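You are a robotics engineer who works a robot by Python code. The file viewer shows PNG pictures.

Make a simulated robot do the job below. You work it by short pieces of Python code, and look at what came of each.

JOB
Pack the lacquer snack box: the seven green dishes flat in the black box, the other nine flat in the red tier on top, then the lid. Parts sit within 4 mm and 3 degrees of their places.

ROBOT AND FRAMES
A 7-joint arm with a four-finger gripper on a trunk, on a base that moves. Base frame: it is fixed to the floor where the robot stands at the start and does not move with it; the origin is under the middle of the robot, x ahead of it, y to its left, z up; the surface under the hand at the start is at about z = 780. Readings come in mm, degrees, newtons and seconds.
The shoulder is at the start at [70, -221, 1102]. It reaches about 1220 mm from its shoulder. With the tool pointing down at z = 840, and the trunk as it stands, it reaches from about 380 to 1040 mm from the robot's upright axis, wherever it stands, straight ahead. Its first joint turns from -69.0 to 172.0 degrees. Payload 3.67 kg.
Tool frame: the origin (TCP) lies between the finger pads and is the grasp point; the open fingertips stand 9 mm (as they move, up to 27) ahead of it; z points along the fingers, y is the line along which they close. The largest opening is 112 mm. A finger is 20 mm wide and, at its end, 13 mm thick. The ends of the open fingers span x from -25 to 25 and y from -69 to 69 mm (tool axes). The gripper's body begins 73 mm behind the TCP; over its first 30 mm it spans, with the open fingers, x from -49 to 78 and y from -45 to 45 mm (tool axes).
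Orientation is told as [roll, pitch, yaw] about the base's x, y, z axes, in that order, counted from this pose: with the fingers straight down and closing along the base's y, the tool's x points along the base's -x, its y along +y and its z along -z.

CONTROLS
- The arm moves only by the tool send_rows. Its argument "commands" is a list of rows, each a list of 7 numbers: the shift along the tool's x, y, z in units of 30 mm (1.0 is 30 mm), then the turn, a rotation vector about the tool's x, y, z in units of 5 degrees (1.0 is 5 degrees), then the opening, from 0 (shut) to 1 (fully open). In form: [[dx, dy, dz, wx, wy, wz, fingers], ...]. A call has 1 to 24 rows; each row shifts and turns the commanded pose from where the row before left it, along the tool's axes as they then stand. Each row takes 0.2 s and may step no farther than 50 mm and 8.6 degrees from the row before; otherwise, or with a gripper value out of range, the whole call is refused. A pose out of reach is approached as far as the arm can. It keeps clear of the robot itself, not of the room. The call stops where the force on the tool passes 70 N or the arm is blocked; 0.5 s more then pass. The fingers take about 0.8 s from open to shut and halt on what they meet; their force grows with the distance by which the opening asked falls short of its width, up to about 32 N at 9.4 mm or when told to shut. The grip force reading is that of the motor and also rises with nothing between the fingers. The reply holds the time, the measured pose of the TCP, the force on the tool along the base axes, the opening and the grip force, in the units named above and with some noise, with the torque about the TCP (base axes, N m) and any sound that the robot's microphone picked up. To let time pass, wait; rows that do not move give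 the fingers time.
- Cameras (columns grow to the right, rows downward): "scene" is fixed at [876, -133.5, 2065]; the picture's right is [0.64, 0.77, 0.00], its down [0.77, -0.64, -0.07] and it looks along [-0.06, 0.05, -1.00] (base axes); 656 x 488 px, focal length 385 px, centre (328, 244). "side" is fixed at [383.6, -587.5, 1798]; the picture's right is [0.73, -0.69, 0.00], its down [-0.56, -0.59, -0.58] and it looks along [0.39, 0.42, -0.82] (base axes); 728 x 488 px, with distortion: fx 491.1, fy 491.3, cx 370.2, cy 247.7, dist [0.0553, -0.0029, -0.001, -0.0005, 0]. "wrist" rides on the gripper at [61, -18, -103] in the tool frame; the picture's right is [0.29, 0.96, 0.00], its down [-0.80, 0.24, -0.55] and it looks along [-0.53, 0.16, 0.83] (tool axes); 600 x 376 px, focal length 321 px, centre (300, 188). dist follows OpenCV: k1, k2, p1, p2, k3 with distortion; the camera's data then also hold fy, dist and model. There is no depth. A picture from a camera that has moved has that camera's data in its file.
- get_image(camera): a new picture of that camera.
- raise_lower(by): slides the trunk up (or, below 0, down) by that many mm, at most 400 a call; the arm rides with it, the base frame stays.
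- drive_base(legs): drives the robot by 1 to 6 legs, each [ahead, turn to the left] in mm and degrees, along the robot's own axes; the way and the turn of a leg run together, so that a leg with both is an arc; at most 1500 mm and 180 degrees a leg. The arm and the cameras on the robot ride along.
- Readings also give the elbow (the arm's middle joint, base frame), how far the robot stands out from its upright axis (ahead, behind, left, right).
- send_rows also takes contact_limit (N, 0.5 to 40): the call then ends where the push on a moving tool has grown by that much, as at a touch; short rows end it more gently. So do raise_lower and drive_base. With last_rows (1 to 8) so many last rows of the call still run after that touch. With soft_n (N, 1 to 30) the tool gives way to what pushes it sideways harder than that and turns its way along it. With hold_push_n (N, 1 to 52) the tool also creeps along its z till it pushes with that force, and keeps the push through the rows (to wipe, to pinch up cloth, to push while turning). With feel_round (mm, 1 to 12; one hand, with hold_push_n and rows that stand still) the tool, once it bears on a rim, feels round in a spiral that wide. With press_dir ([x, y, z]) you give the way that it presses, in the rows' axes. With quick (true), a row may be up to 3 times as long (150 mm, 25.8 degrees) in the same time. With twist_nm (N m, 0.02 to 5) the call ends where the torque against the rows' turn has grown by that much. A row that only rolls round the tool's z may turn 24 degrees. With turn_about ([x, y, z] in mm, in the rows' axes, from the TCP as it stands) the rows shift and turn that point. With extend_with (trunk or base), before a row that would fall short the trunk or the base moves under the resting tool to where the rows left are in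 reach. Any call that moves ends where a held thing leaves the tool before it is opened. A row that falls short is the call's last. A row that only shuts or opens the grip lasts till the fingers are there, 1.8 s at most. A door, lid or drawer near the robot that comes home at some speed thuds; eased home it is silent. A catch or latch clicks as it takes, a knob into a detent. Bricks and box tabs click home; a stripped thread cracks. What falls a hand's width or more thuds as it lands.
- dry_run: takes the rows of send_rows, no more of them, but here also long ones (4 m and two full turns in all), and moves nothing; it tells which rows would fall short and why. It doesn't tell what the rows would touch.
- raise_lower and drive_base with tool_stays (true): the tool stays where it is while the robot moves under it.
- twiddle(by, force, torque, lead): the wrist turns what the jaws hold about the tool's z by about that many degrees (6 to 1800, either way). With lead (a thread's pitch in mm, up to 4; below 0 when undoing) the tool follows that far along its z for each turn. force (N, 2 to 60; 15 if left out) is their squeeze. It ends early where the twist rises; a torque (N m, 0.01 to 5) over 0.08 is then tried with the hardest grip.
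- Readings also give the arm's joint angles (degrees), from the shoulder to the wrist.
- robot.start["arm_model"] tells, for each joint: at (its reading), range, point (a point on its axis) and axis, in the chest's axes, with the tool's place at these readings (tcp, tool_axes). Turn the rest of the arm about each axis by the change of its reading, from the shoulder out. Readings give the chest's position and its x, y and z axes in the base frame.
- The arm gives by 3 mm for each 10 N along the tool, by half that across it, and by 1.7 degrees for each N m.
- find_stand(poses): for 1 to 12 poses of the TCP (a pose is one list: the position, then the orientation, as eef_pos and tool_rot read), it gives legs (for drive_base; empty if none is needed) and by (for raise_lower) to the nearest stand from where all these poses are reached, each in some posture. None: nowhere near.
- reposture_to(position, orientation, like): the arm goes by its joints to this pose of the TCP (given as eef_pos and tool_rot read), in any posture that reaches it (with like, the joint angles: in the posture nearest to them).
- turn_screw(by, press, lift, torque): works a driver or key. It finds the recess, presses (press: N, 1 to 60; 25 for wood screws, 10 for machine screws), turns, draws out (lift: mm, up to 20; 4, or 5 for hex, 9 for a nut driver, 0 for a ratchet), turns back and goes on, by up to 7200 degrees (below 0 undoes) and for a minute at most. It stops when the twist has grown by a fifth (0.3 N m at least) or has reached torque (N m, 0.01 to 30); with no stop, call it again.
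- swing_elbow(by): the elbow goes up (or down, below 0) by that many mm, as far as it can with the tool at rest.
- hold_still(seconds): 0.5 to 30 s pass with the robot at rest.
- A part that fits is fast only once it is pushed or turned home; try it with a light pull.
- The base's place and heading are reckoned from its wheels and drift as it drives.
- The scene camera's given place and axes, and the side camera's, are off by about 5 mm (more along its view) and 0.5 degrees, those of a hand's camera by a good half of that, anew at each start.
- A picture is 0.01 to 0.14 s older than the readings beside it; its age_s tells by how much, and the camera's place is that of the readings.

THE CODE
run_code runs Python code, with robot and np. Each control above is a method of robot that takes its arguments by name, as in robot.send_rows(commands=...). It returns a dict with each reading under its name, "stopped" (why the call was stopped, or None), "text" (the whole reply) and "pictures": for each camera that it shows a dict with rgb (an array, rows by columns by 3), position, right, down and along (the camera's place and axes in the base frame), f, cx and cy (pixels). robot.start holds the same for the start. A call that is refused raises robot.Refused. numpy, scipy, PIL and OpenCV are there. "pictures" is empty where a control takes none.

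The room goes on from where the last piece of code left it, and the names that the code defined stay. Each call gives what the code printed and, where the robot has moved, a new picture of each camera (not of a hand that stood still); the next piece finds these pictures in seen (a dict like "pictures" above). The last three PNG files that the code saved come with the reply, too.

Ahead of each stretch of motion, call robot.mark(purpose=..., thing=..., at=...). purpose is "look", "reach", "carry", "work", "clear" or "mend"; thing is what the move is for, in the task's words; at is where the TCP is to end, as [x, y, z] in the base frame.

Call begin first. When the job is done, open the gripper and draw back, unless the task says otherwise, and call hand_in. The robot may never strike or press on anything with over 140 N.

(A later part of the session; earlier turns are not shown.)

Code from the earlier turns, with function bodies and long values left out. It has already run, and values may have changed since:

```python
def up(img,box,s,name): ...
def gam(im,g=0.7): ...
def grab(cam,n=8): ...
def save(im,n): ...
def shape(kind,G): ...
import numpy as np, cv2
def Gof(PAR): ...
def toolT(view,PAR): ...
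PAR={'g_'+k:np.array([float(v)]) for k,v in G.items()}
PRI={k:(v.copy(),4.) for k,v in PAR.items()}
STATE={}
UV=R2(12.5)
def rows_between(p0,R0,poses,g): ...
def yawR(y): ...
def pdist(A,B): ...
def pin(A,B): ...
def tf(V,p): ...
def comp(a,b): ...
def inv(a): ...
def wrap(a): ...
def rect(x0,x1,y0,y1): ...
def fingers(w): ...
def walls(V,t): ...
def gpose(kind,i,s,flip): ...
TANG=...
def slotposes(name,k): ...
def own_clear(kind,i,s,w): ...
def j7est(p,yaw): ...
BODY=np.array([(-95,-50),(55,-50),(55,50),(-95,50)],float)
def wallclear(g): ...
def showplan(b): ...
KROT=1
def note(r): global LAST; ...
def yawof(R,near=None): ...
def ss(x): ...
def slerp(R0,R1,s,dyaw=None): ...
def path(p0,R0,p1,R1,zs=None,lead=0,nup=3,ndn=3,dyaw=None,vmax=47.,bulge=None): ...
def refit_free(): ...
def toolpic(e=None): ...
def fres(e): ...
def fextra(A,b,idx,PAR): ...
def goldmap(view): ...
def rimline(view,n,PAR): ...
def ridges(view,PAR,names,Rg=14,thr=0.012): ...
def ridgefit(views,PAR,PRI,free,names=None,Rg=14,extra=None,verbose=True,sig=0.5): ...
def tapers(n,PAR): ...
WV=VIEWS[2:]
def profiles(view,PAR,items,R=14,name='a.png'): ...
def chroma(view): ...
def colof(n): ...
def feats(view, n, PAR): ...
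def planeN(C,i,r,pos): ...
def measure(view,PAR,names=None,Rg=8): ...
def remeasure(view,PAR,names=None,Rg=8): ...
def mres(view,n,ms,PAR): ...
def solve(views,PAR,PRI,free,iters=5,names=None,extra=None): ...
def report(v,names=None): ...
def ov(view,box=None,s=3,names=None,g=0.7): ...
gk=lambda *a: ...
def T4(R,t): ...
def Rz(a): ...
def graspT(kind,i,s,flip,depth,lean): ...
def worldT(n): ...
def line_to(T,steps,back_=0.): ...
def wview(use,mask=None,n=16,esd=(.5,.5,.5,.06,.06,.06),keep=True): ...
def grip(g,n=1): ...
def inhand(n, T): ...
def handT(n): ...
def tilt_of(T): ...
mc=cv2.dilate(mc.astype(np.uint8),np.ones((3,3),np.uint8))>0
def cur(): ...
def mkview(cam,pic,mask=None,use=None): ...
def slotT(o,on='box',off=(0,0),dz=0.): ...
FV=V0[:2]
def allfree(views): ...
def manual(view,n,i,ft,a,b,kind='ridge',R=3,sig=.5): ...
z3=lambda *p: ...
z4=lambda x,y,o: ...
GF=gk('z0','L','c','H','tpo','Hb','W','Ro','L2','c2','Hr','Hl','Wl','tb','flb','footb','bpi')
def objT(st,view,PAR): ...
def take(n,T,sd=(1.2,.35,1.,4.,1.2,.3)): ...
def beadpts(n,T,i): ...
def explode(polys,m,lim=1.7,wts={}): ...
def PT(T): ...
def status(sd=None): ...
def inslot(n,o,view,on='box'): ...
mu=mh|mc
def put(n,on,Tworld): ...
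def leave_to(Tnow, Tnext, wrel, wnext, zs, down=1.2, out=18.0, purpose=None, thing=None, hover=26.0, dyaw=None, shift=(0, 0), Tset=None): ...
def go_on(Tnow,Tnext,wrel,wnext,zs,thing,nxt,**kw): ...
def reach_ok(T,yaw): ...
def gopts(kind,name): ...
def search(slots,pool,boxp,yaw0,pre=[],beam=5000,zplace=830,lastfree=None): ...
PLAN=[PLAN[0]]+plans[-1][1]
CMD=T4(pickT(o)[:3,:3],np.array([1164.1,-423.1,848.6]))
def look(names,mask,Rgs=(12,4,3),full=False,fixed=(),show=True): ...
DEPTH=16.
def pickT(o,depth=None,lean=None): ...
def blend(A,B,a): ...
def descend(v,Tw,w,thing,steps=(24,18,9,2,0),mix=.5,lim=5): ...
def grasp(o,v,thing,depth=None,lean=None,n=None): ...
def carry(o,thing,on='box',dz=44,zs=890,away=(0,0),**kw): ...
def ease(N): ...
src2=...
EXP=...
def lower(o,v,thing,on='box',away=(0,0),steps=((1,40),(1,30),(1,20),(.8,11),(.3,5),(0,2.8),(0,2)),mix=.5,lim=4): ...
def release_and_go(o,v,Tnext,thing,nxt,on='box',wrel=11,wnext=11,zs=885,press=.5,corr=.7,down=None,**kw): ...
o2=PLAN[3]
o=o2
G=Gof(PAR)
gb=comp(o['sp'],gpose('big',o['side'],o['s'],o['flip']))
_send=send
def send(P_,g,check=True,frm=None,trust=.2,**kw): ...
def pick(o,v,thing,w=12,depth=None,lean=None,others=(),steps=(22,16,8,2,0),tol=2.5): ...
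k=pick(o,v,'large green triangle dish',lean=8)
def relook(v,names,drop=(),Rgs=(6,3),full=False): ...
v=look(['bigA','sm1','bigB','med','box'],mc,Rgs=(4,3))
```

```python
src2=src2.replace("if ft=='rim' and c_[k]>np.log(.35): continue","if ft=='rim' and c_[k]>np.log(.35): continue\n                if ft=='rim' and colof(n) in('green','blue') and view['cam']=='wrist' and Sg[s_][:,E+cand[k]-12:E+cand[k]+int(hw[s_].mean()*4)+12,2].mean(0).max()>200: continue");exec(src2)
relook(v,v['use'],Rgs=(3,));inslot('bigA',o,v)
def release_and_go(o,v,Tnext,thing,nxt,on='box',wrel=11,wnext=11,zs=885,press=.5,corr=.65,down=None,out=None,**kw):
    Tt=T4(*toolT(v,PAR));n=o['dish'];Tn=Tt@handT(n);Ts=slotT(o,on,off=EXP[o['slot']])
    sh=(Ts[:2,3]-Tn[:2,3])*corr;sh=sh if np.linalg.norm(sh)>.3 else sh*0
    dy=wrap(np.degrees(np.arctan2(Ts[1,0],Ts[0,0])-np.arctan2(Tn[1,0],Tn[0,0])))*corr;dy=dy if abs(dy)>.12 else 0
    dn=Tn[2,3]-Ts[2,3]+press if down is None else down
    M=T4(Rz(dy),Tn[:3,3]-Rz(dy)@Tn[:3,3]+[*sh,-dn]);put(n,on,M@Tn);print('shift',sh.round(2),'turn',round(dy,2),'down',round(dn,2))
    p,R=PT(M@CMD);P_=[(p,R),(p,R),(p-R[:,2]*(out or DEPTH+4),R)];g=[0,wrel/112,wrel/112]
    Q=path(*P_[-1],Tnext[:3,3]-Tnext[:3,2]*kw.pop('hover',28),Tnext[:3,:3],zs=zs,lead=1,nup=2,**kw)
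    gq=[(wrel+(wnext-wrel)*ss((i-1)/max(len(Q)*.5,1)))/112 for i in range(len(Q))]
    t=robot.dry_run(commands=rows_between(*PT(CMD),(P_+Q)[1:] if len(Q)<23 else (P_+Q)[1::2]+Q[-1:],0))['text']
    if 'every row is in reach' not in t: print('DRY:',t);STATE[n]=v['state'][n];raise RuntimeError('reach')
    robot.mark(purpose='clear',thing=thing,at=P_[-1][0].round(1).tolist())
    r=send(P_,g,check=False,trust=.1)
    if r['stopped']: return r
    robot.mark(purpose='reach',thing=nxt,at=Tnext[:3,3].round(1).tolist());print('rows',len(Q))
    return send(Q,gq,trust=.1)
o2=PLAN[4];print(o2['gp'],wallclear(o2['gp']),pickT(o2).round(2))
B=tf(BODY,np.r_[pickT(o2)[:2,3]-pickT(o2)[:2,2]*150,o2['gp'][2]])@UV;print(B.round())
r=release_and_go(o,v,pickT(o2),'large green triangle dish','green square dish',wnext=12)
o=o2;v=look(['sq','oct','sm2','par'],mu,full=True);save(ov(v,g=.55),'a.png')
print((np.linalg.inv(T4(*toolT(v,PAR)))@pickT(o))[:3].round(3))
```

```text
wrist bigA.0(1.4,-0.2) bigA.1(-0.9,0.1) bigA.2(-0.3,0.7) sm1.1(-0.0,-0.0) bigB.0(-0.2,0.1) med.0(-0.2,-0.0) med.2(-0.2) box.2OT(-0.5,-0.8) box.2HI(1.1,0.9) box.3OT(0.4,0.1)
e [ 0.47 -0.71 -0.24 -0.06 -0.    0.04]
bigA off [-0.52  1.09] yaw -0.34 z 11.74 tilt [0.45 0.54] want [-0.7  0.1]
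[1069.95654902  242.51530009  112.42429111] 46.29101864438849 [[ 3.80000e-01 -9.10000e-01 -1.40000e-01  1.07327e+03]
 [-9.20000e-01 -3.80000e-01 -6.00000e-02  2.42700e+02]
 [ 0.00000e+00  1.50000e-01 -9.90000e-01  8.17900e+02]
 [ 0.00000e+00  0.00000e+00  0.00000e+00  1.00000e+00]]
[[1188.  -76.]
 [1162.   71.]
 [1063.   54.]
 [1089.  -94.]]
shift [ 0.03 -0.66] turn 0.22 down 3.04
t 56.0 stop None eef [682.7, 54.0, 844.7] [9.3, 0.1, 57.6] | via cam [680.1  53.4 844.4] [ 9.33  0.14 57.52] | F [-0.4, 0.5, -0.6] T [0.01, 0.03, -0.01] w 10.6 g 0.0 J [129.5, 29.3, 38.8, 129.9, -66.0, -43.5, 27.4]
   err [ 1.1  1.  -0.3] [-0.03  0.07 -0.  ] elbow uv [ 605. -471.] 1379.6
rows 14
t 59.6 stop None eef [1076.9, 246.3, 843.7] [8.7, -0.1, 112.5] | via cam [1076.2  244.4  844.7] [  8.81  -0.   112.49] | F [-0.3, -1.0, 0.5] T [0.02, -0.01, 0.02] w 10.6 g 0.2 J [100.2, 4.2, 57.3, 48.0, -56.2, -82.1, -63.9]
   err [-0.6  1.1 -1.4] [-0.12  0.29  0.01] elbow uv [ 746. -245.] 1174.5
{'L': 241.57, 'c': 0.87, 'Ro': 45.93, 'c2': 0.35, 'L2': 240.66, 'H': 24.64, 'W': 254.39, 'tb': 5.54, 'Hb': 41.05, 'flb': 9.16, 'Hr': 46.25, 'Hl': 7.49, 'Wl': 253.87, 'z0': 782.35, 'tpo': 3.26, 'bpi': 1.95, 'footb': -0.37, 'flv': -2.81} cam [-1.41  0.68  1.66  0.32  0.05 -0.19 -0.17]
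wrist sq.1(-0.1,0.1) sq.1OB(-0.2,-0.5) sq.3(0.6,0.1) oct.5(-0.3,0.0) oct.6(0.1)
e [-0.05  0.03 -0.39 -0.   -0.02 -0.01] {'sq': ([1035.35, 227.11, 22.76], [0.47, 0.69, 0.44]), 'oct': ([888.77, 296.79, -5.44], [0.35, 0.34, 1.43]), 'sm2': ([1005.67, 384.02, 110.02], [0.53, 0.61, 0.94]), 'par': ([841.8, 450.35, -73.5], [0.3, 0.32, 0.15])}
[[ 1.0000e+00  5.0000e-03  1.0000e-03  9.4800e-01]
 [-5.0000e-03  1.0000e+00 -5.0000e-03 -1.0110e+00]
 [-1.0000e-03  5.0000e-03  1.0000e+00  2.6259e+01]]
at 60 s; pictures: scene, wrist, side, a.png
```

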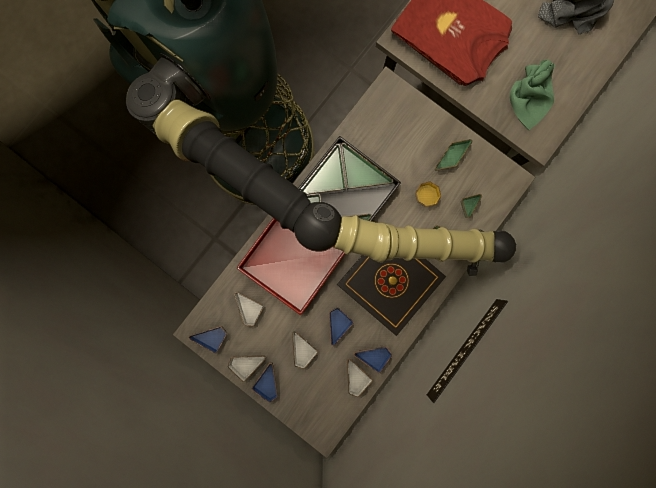

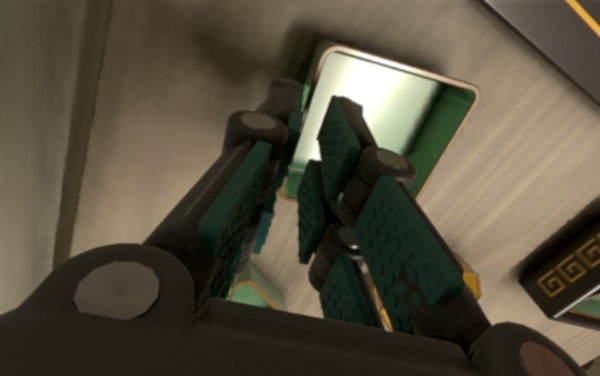

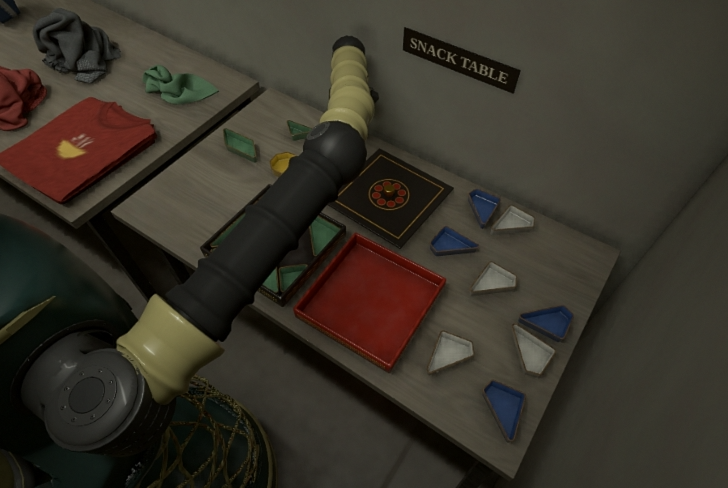

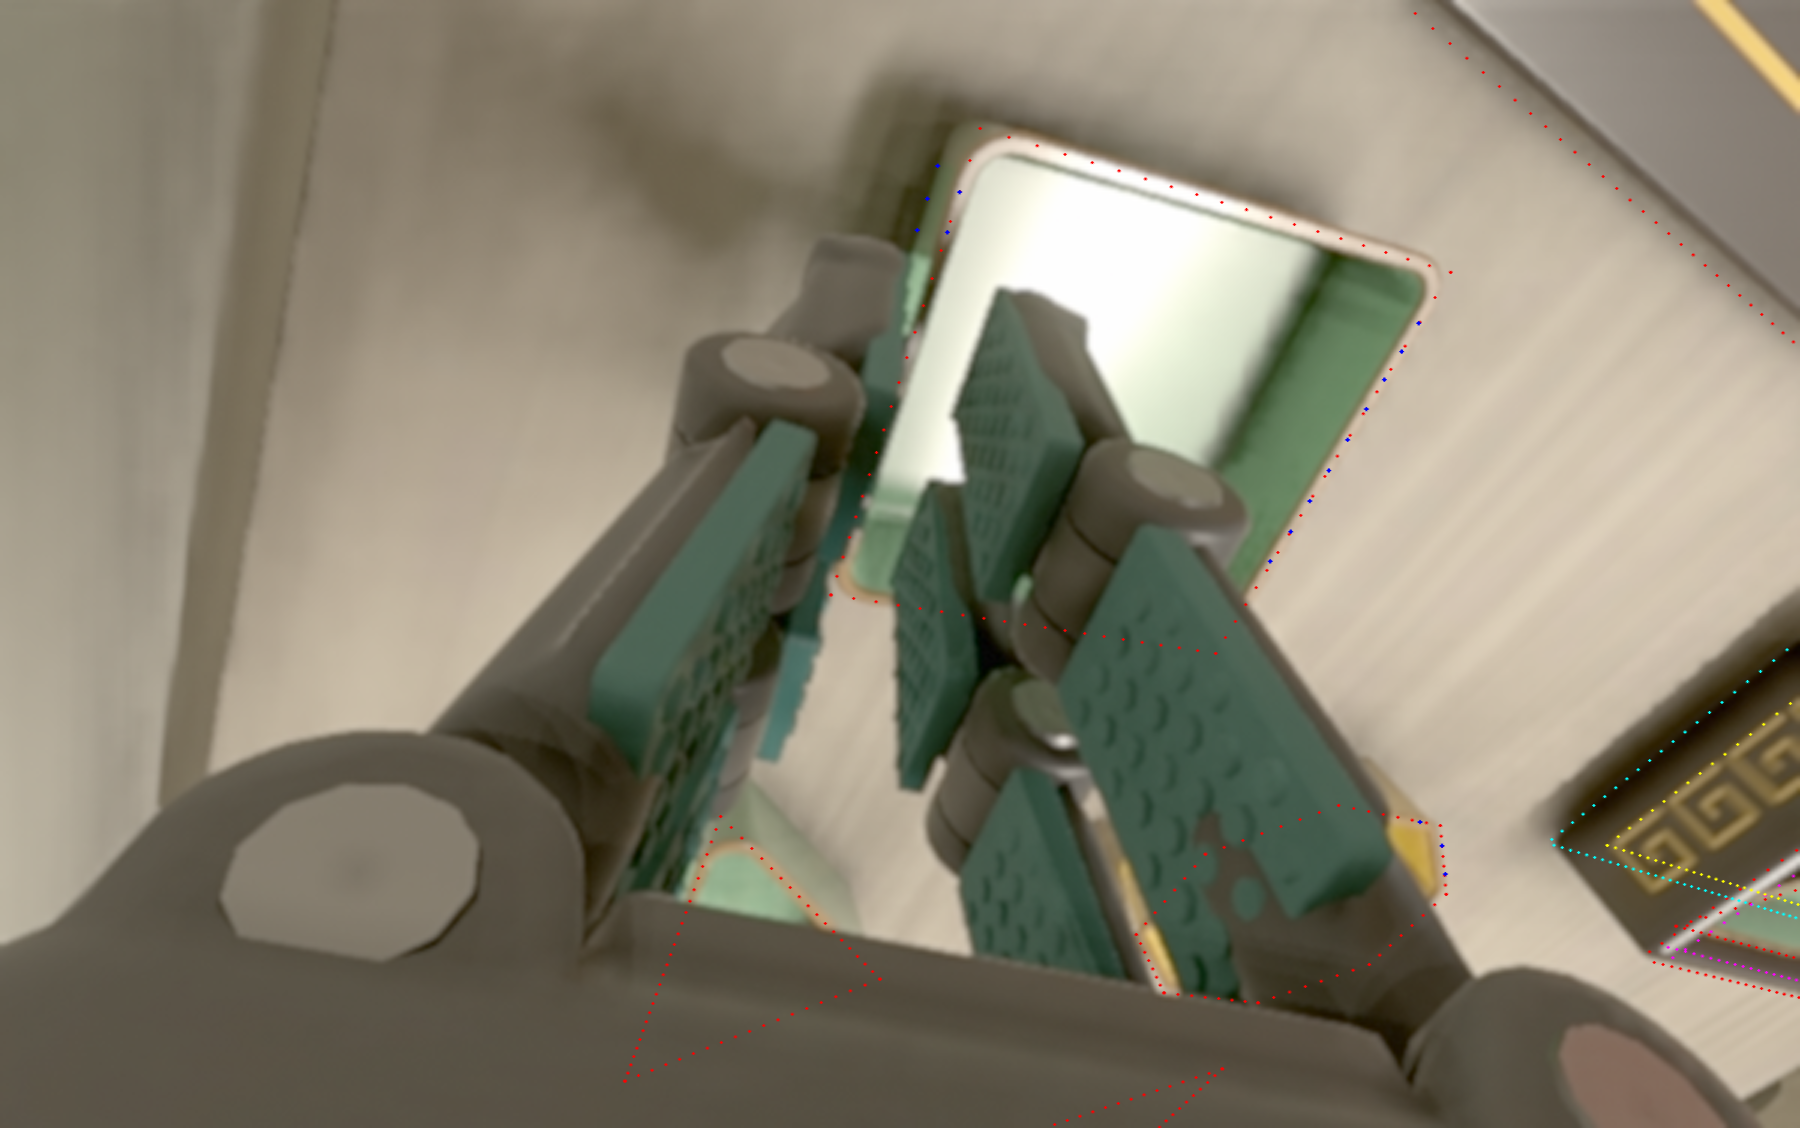

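```python
k=pick(o,v,'green square dish',w=11,steps=(21,15,8,2,0))
def allin(v,on='box'):
    for oo in (PLAN if on=='box' else PLAN2):
        if v['state'][oo['dish']][1] in(on,'hand2'): inslot(oo['dish'],oo,v,on)
if k:
    r=carry(o,'green square dish',away=(1,1),dz=40,zs=888)
    v=look(['sq','bigA','sm1','bigB','med','box'],mc,Rgs=(6,3),full=True);allin(v);save(ov(v,g=.55),'a.png')
```

```text
t 61.3 stop None eef [1075.7, 244.4, 817.2] [8.7, -0.1, 112.5] | via cam [1075.9  244.7  818.9] [  8.71  -0.19 112.32] | F [0.2, -1.0, 0.5] T [0.03, 0.04, 0.01] w 10.6 g 0.2 J [98.8, 4.1, 56.3, 48.0, -56.2, -80.4, -64.0]
   err [ 1.4  1.7 -0.5] [ 0.04  0.39 -0.45] elbow uv [ 747. -242.] 1160.2
wrist sq.1(-0.1) sq.1OB(-0.5,-0.8) sq.3(0.3,0.1)
e [-0.25 -0.11 -0.85  0.01 -0.01 -0.  ] {'sq': ([1035.3, 227.1, 22.91], [0.27, 0.56, 0.29])}
left over [ 0.35  1.91 -0.2 ]
t 61.8 stop None eef [1075.3, 242.6, 818.7] [8.3, -0.1, 112.7] | via cam [1074.1  243.7  818.2] [  8.42  -0.32 112.78] | F [0.5, 0.7, 0.2] T [0.0, -0.05, 0.02] w 3.3 g 28.6 J [99.0, 4.4, 56.3, 48.6, -56.3, -80.0, -64.1]
   > mean force: [0.13, -0.14, -0.19]
rows 14
t 65.0 stop None eef [742.0, 71.1, 867.6] [8.4, 0.0, 147.3] | via cam [741.8  71.3 867. ] [ 8.5100e+00 -4.0000e-02  1.4726e+02] | F [-0.9, -0.1, -1.7] T [0.08, -0.02, 0.0] w 3.3 g 28.9 J [119.1, 30.9, 54.1, 120.4, -71.6, -68.6, -58.4]
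   err [ 0.8 -1.4  0.7] [ 0.01  0.03 -0.14] elbow uv [ 642. -475.] 1306.7
{'L': 242.46, 'c': 1.0, 'Ro': 45.95, 'c2': 0.35, 'L2': 240.7, 'H': 24.52, 'W': 254.28, 'tb': 5.37, 'Hb': 41.07, 'flb': 8.49, 'Hr': 46.27, 'Hl': 7.48, 'Wl': 253.87, 'z0': 782.37, 'tpo': 3.1, 'bpi': 1.92, 'footb': -0.39, 'flv': -2.36} cam [-1.81  0.7   1.77  0.33  0.15 -0.22 -0.33]
wrist sq.0(0.4,-1.5) sq.1(-1.2,0.1) sq.3(-0.1,0.1) bigA.0(0.2,0.0) bigA.1(-0.3,1.3) sm1.0(0.6,0.1) sm1.2(0.1,0.2) bigB.0(0.1,0.2) bigB.2(-0.3,0.4) med.0(0.1,0.3) med.1(0.5,-0.0) box.0OT(-0.3,0.1) box.0HI(-1.6,-1.1) box.2OT(-0.1,-0.2) box.2HI(-0.4,-0.2) box.3HI(-0.5,-0.6)
e [-1.34 -0.59  0.4  -0.04  0.02 -0.  ] {'sq': ([-0.39, -0.26, 0.51, -0.03, -0.25, 0.28], [0.21, 0.19, 0.69, 0.39, 0.45, 0.19]), 'bigA': ([625.56, 81.66, -77.54], [1.54, 0.65, 0.9]), 'sm1': ([667.62, -16.25, 12.64], [0.31, 0.28, 0.21]), 'bigB': ([687.39, 175.57, -167.42], [0.25, 0.3, 0.11]), 'med': ([802.47, 34.25, -122.69], [0.28, 0.29, 0.11]), 'box': ([705.49, 95.23, 12.47], [0.23, 0.21, 0.08])}
bigB off [-0.33  1.52] yaw 0.11 z 8.49 tilt [-0.  0.] want [-0.3  1. ]
med off [0.71 0.34] yaw -0.16 z 8.49 tilt [-0.  0.] want [ 0.9 -0.9]
sm1 off [-0.42  0.35] yaw 0.17 z 8.49 tilt [-0.  0.] want [-0.7 -0.9]
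bigA off [-0.15  4.  ] yaw -0.0 z 8.49 tilt [-0.  0.] want [-0.7  0.1]
sq off [-0.99 -0.2 ] yaw -0.53 z 49.72 tilt [0.12 0.23] want [-0.3 -0.4]
at 65 s; pictures: scene, wrist, side, a.png
```

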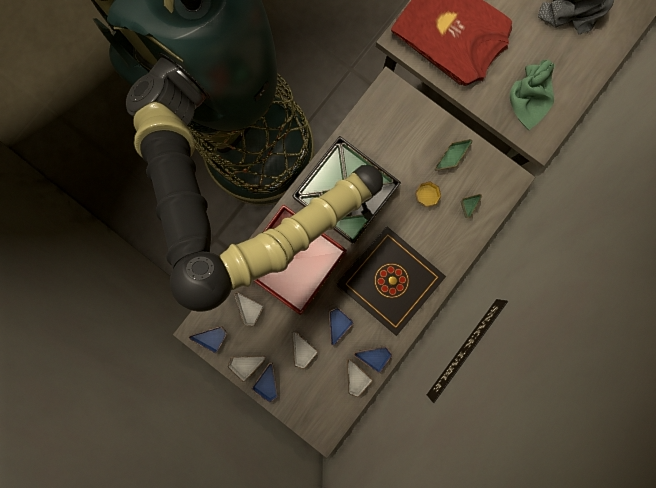

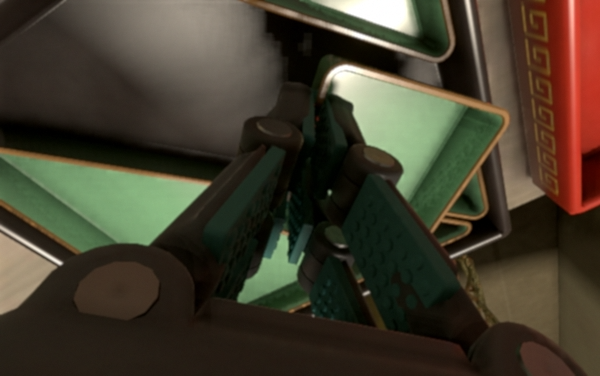

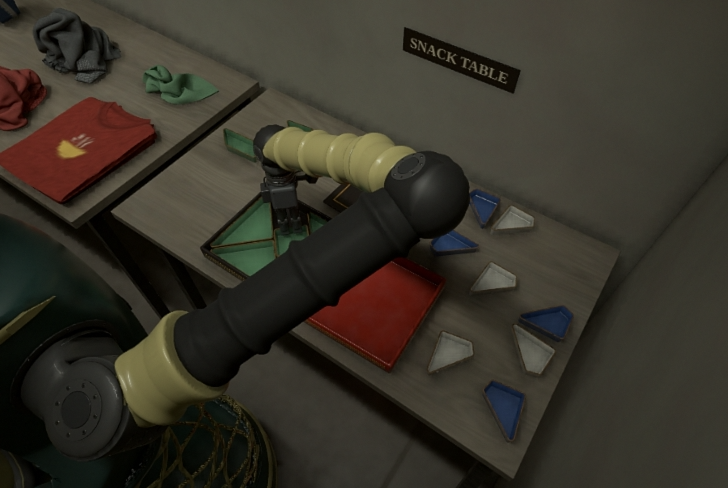

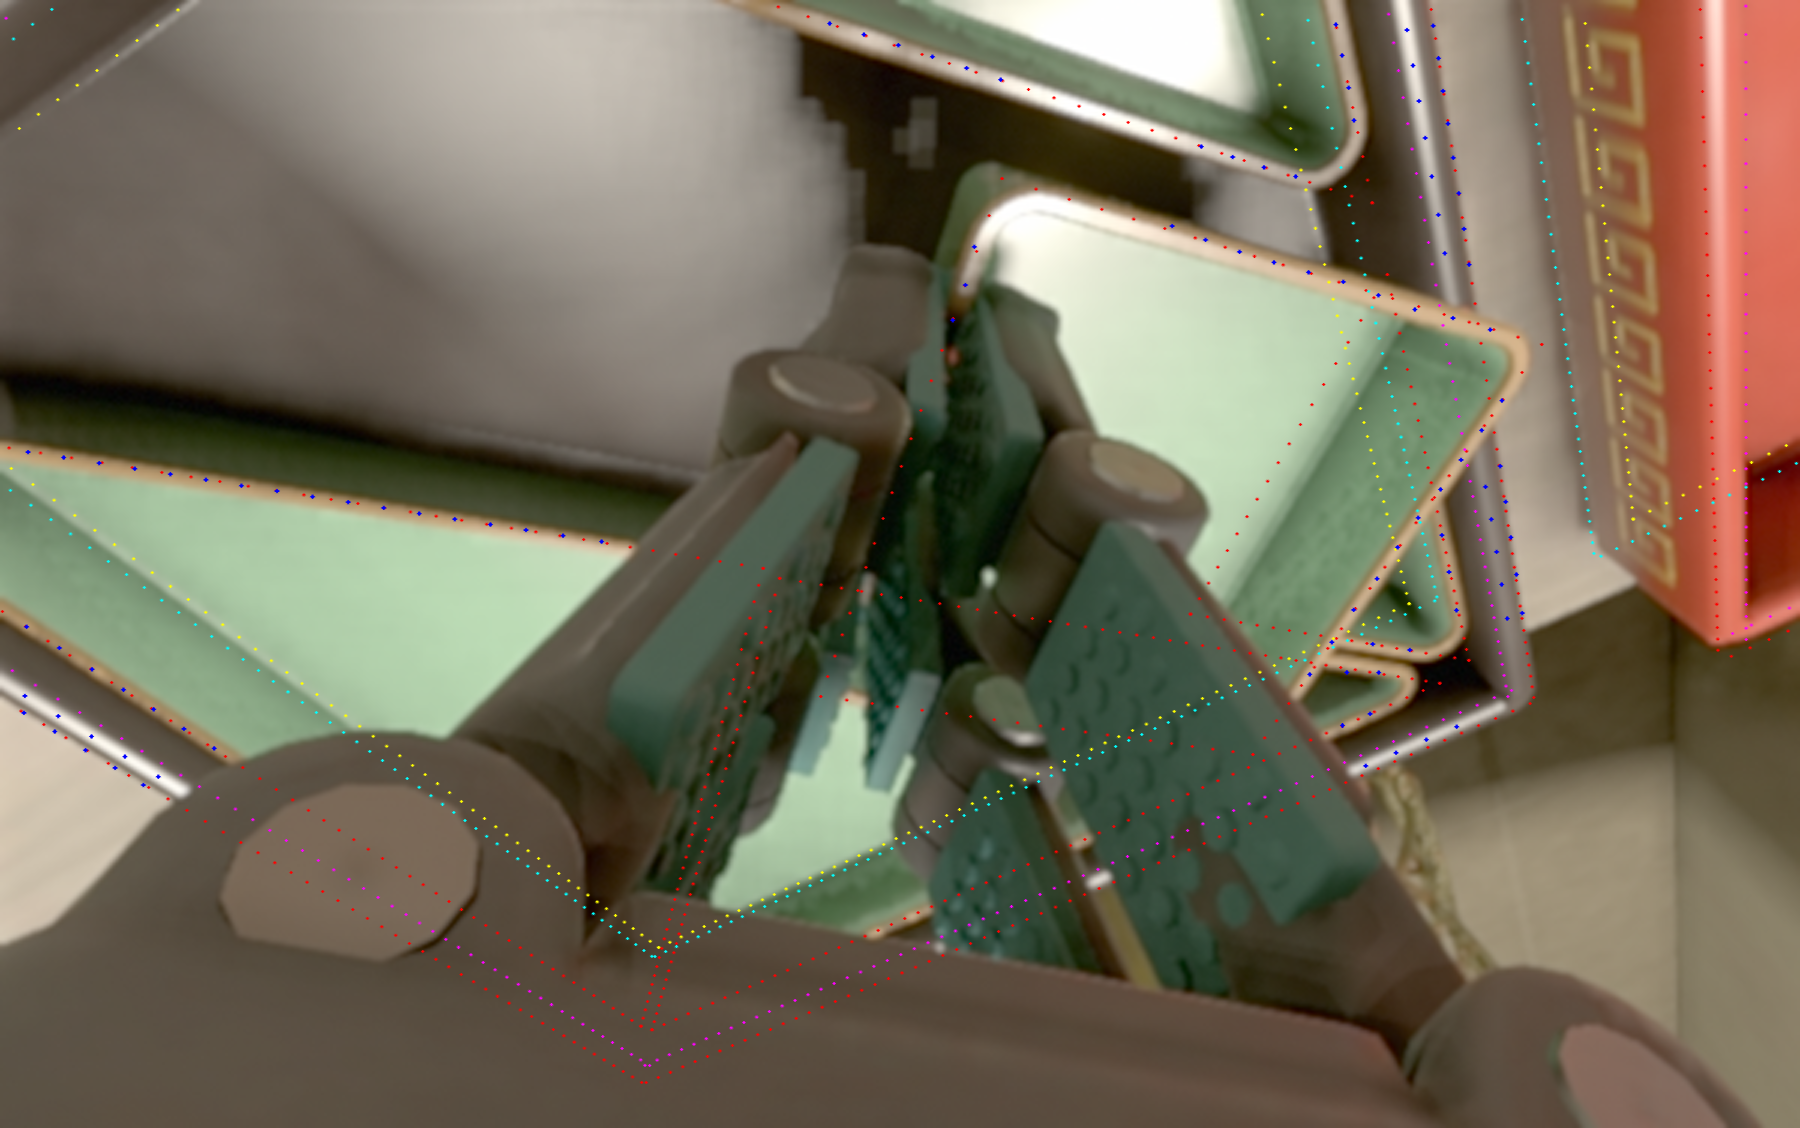

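```python
src2=src2.replace("'HI':.7,'HB':.7","'HI':1.3,'HB':1.");exec(src2)
for u in WV:
    for m in u['M']:
        if m['ft']=='HI' and not m.get('w2'): m['sig']*=1.8;m['w2']=True
def put(n,on,Tworld):
    k=n+'_p%d'%len([q for q in PAR if q.startswith(n+'_p')]);PAR[k]=np.array([Tworld[0,3],Tworld[1,3],np.degrees(np.arctan2(Tworld[1,0],Tworld[0,0]))]);PRI[k]=(PAR[k].copy(),np.array([1.,1,.6]));STATE[n]=(k,on);return k
for n in('bigA','bigB','med','sm1'): PRI[STATE[n][0]]=(PRI[STATE[n][0]][0],np.array([1.,1,.6]))
relook(v,v['use'],[('bigA',1,'rim'),('sq',1,'rim')],Rgs=(3,),full=True);status();allin(v);print(PAR[k].round(2))
EXP['sq']=np.array([0.,0.]);EXP['s2']=np.array([0.,.2]);EXP['par']=np.array([.3,.2])
r=lower(o,v,'green square dish',away=(1,1),steps=((1,35),(1,27),(1,19),(.8,11),(.3,5.5),(0,3),(0,1.8)))
take('sq',handT('sq'),sd=(.3,.2,.4,.7,.5,.2))
v=look(['sq','bigA','sm1','bigB','med','box'],mc,Rgs=(4,3));allin(v);save(ov(v,g=.55),'a.png')
```

```text
wrist sq.0(0.5,-1.4) sq.3(-0.2,0.1) bigA.0(-0.1,0.1) sm1.0(0.4,0.2) sm1.2(-0.0,0.1) bigB.0(0.1,0.1) bigB.2(-0.2,0.3) med.0(-0.2,0.3) med.1(0.4,-0.0) box.0OT(-0.4,0.1) box.0HI(-1.8,-1.3) box.2OT(-0.0,-0.2) box.2HI(-0.4,-0.3) box.3HI(-0.7,-0.7)
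e [-1.42 -0.6   0.48 -0.04  0.02 -0.01]
{'L': 242.62, 'c': 1.04, 'Ro': 45.93, 'c2': 0.35, 'L2': 240.65, 'H': 24.55, 'W': 254.31, 'tb': 5.42, 'Hb': 41.11, 'flb': 8.44, 'Hr': 46.27, 'Hl': 7.49, 'Wl': 253.87, 'z0': 782.32, 'tpo': 3.12, 'bpi': 1.79, 'footb': -0.35, 'flv': -2.4} cam [-1.8   0.67  1.78  0.32  0.15 -0.21 -0.3 ]
bigB off [-0.41  1.48] yaw 0.15 z 8.44 tilt [-0.  0.] want [-0.3  1. ]
med off [0.41 0.35] yaw -0.13 z 8.44 tilt [-0.  0.] want [ 0.9 -0.9]
sm1 off [-0.53  0.38] yaw 0.13 z 8.44 tilt [-0.  0.] want [-0.7 -0.9]
bigA off [-0.15  0.49] yaw 0.03 z 8.44 tilt [-0.  0.] want [-0.7  0.1]
sq off [-1.08 -0.24] yaw -0.59 z 49.86 tilt [ 0.43 -0.09] want [-0.3 -0.4]
[-0.31 -0.06  0.22  0.42 -0.26  0.35]
t 67.2 stop None eef [742.4, 72.4, 827.2] [8.7, 0.4, 148.2] | via cam [741.1  71.7 827.5] [  8.79   0.41 148.12] | F [-0.1, 0.1, -0.8] T [0.04, -0.02, 0.01] w 3.3 g 29.0 J [116.4, 29.5, 52.3, 120.0, -75.0, -66.3, -57.6]
   err [ 0.2 -0.4 -0. ] [-0.01 -0.22  0.22] elbow uv [ 656. -470.] 1291.7
wrist sq.0(1.0,-2.6) sq.1(-1.5,-0.5) sq.3(0.4,-0.3) bigA.0(0.0,-0.0) bigA.1(0.2,0.4) sm1.0(0.2,0.1) sm1.1(-0.5,0.4) sm1.2(0.1,0.2) bigB.0(0.1) bigB.2(-0.0,0.2) med.0(-0.9,0.2) med.1(-0.1,-0.4) box.0OT(0.7,2.1) box.0HI(-1.6,-0.1) box.3HI(0.5,0.6)
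e [-0.9  -0.61  0.34 -0.03  0.03  0.  ] {'sq': ([0.05, -0.6, 0.42, -0.88, -0.04, -0.07], [0.14, 0.13, 0.36, 0.23, 0.38, 0.15]), 'bigA': ([625.5, 81.46, -77.87], [0.71, 0.41, 0.42]), 'sm1': ([667.51, -16.25, 12.65], [0.09, 0.06, 0.13]), 'bigB': ([687.31, 175.61, -167.37], [0.06, 0.04, 0.07]), 'med': ([802.22, 34.15, -122.62], [0.06, 0.09, 0.07]), 'box': ([705.5, 95.31, 12.45], [0.05, 0.05, 0.04])}
bigB off [-0.44  1.46] yaw 0.18 z 8.44 tilt [-0.  0.] want [-0.3  1. ]
med off [0.39 0.3 ] yaw -0.08 z 8.44 tilt [-0.  0.] want [ 0.9 -0.9]
sm1 off [-0.49  0.35] yaw 0.2 z 8.44 tilt [-0.  0.] want [-0.7 -0.9]
bigA off [-0.23  3.72] yaw -0.32 z 8.44 tilt [-0.  0.] want [-0.7  0.1]
sq off [ 0.25 -0.18] yaw 0.35 z 10.06 tilt [-0.67  0.45] want [0. 0.]
at 67 s; pictures: scene, wrist, side, a.png
```

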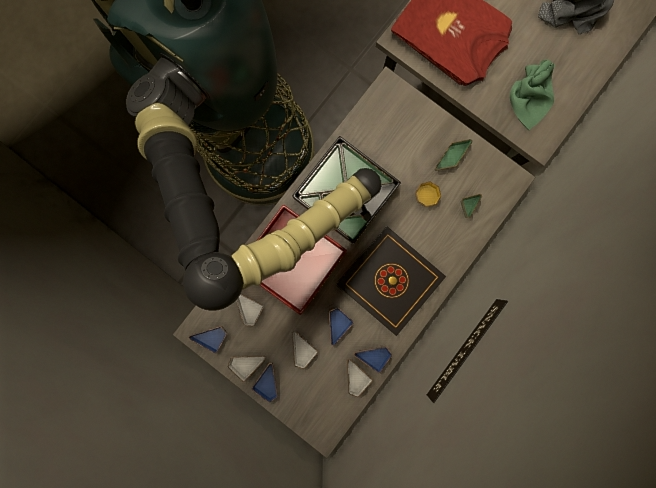

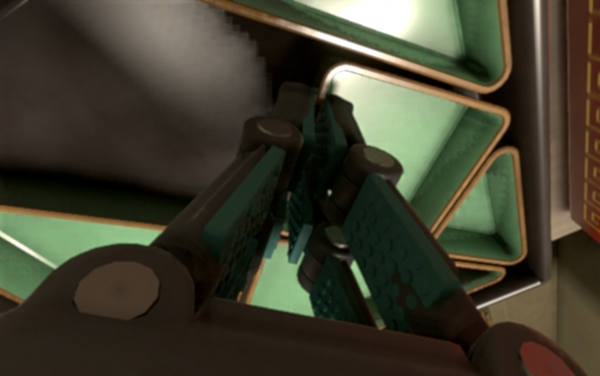

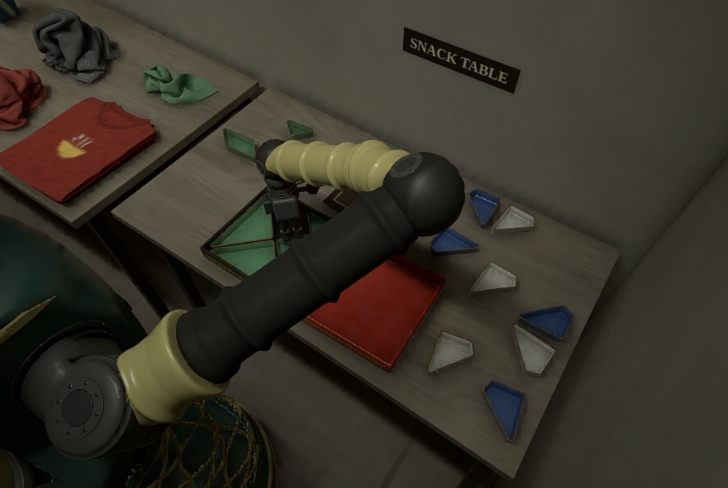

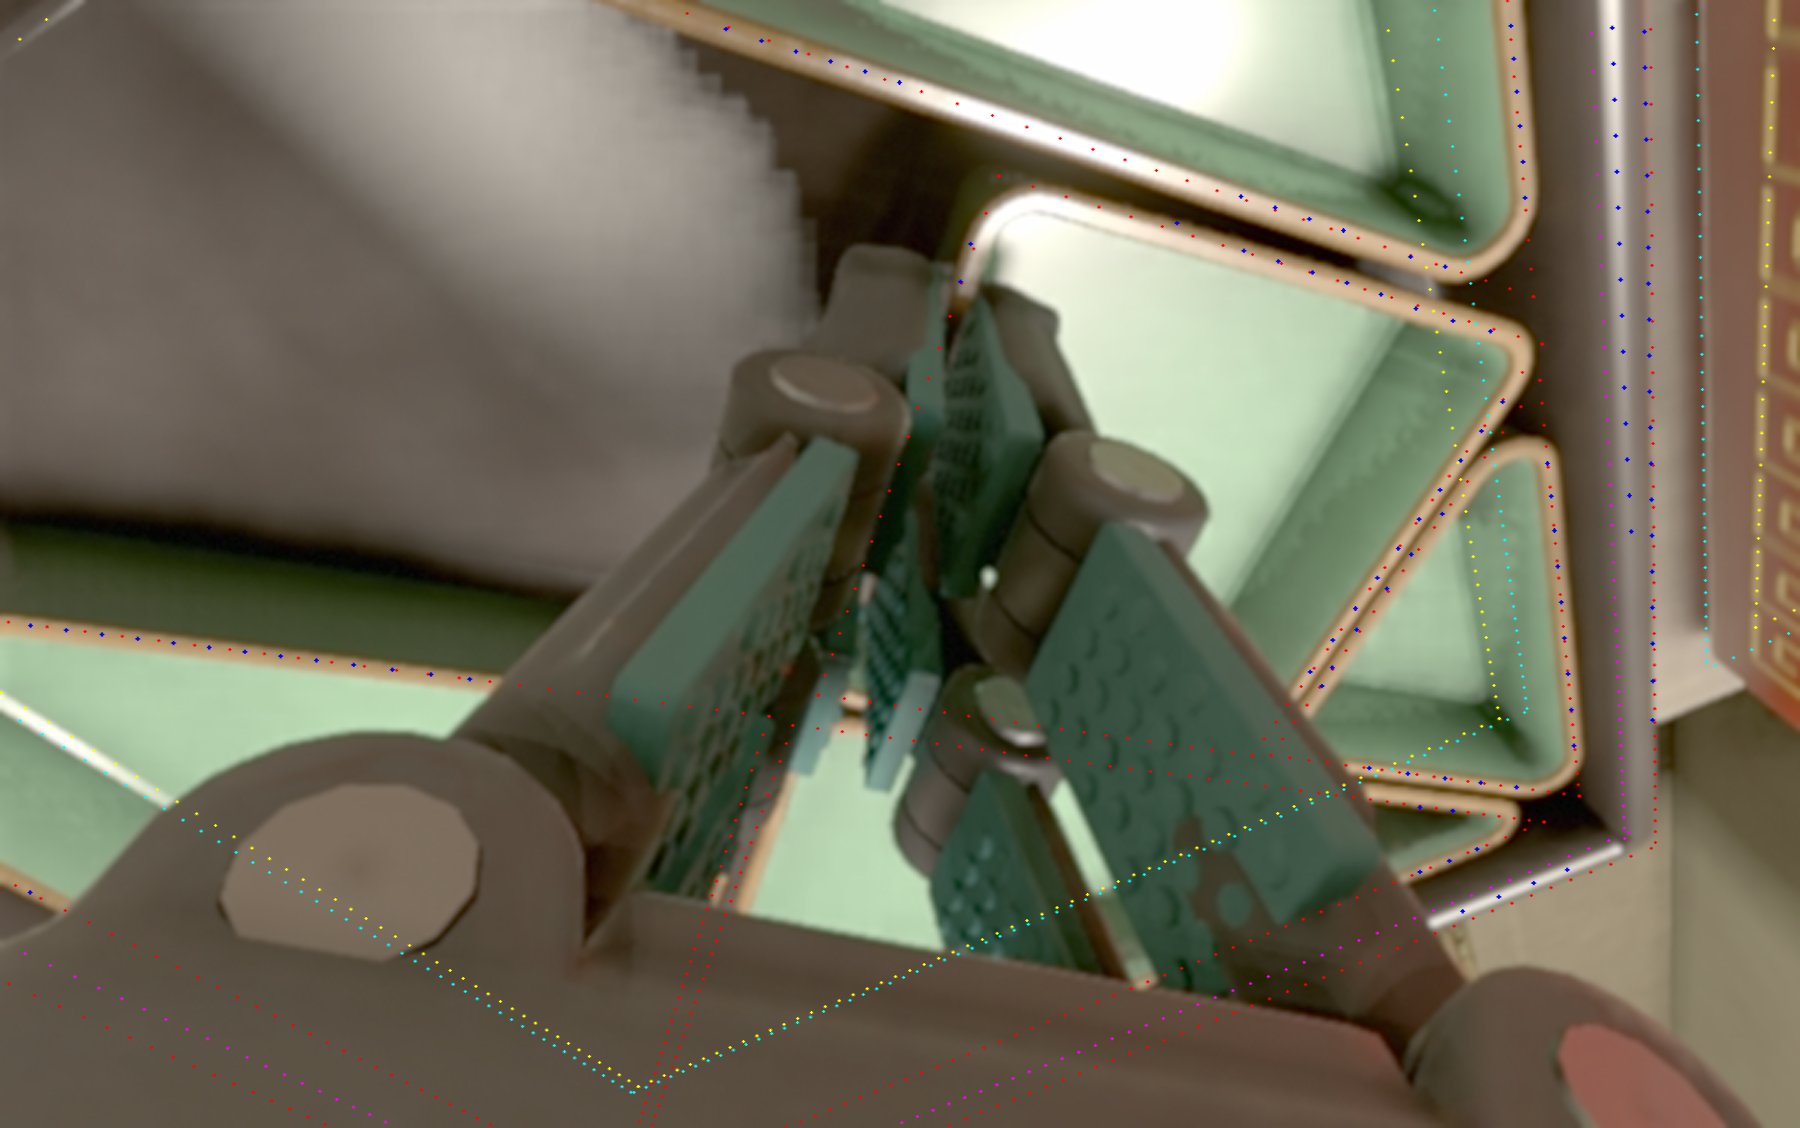

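```python
up(gam(np.clip(v['pic']['rgb'],0,255),0.55),(200,190,540,340),5,'a.png')
save(ov(v,(200,190,540,340),5,g=.55,names=['bigA','bigB','sq','sm1']),'b.png')
pS=grab('scene',8);uS=mkview('scene',pS);save(np.hstack([cv2.resize(gam(np.clip(pS['rgb'],0,255),.7)[130:250,285:405],None,fx=7,fy=7,interpolation=cv2.INTER_CUBIC),ov(uS,(285,130,405,250),7,names=['bigA','bigB','sm1','med'])]),'c.png')
```

```text
at 67 s; pictures: a.png, b.png, c.png
```

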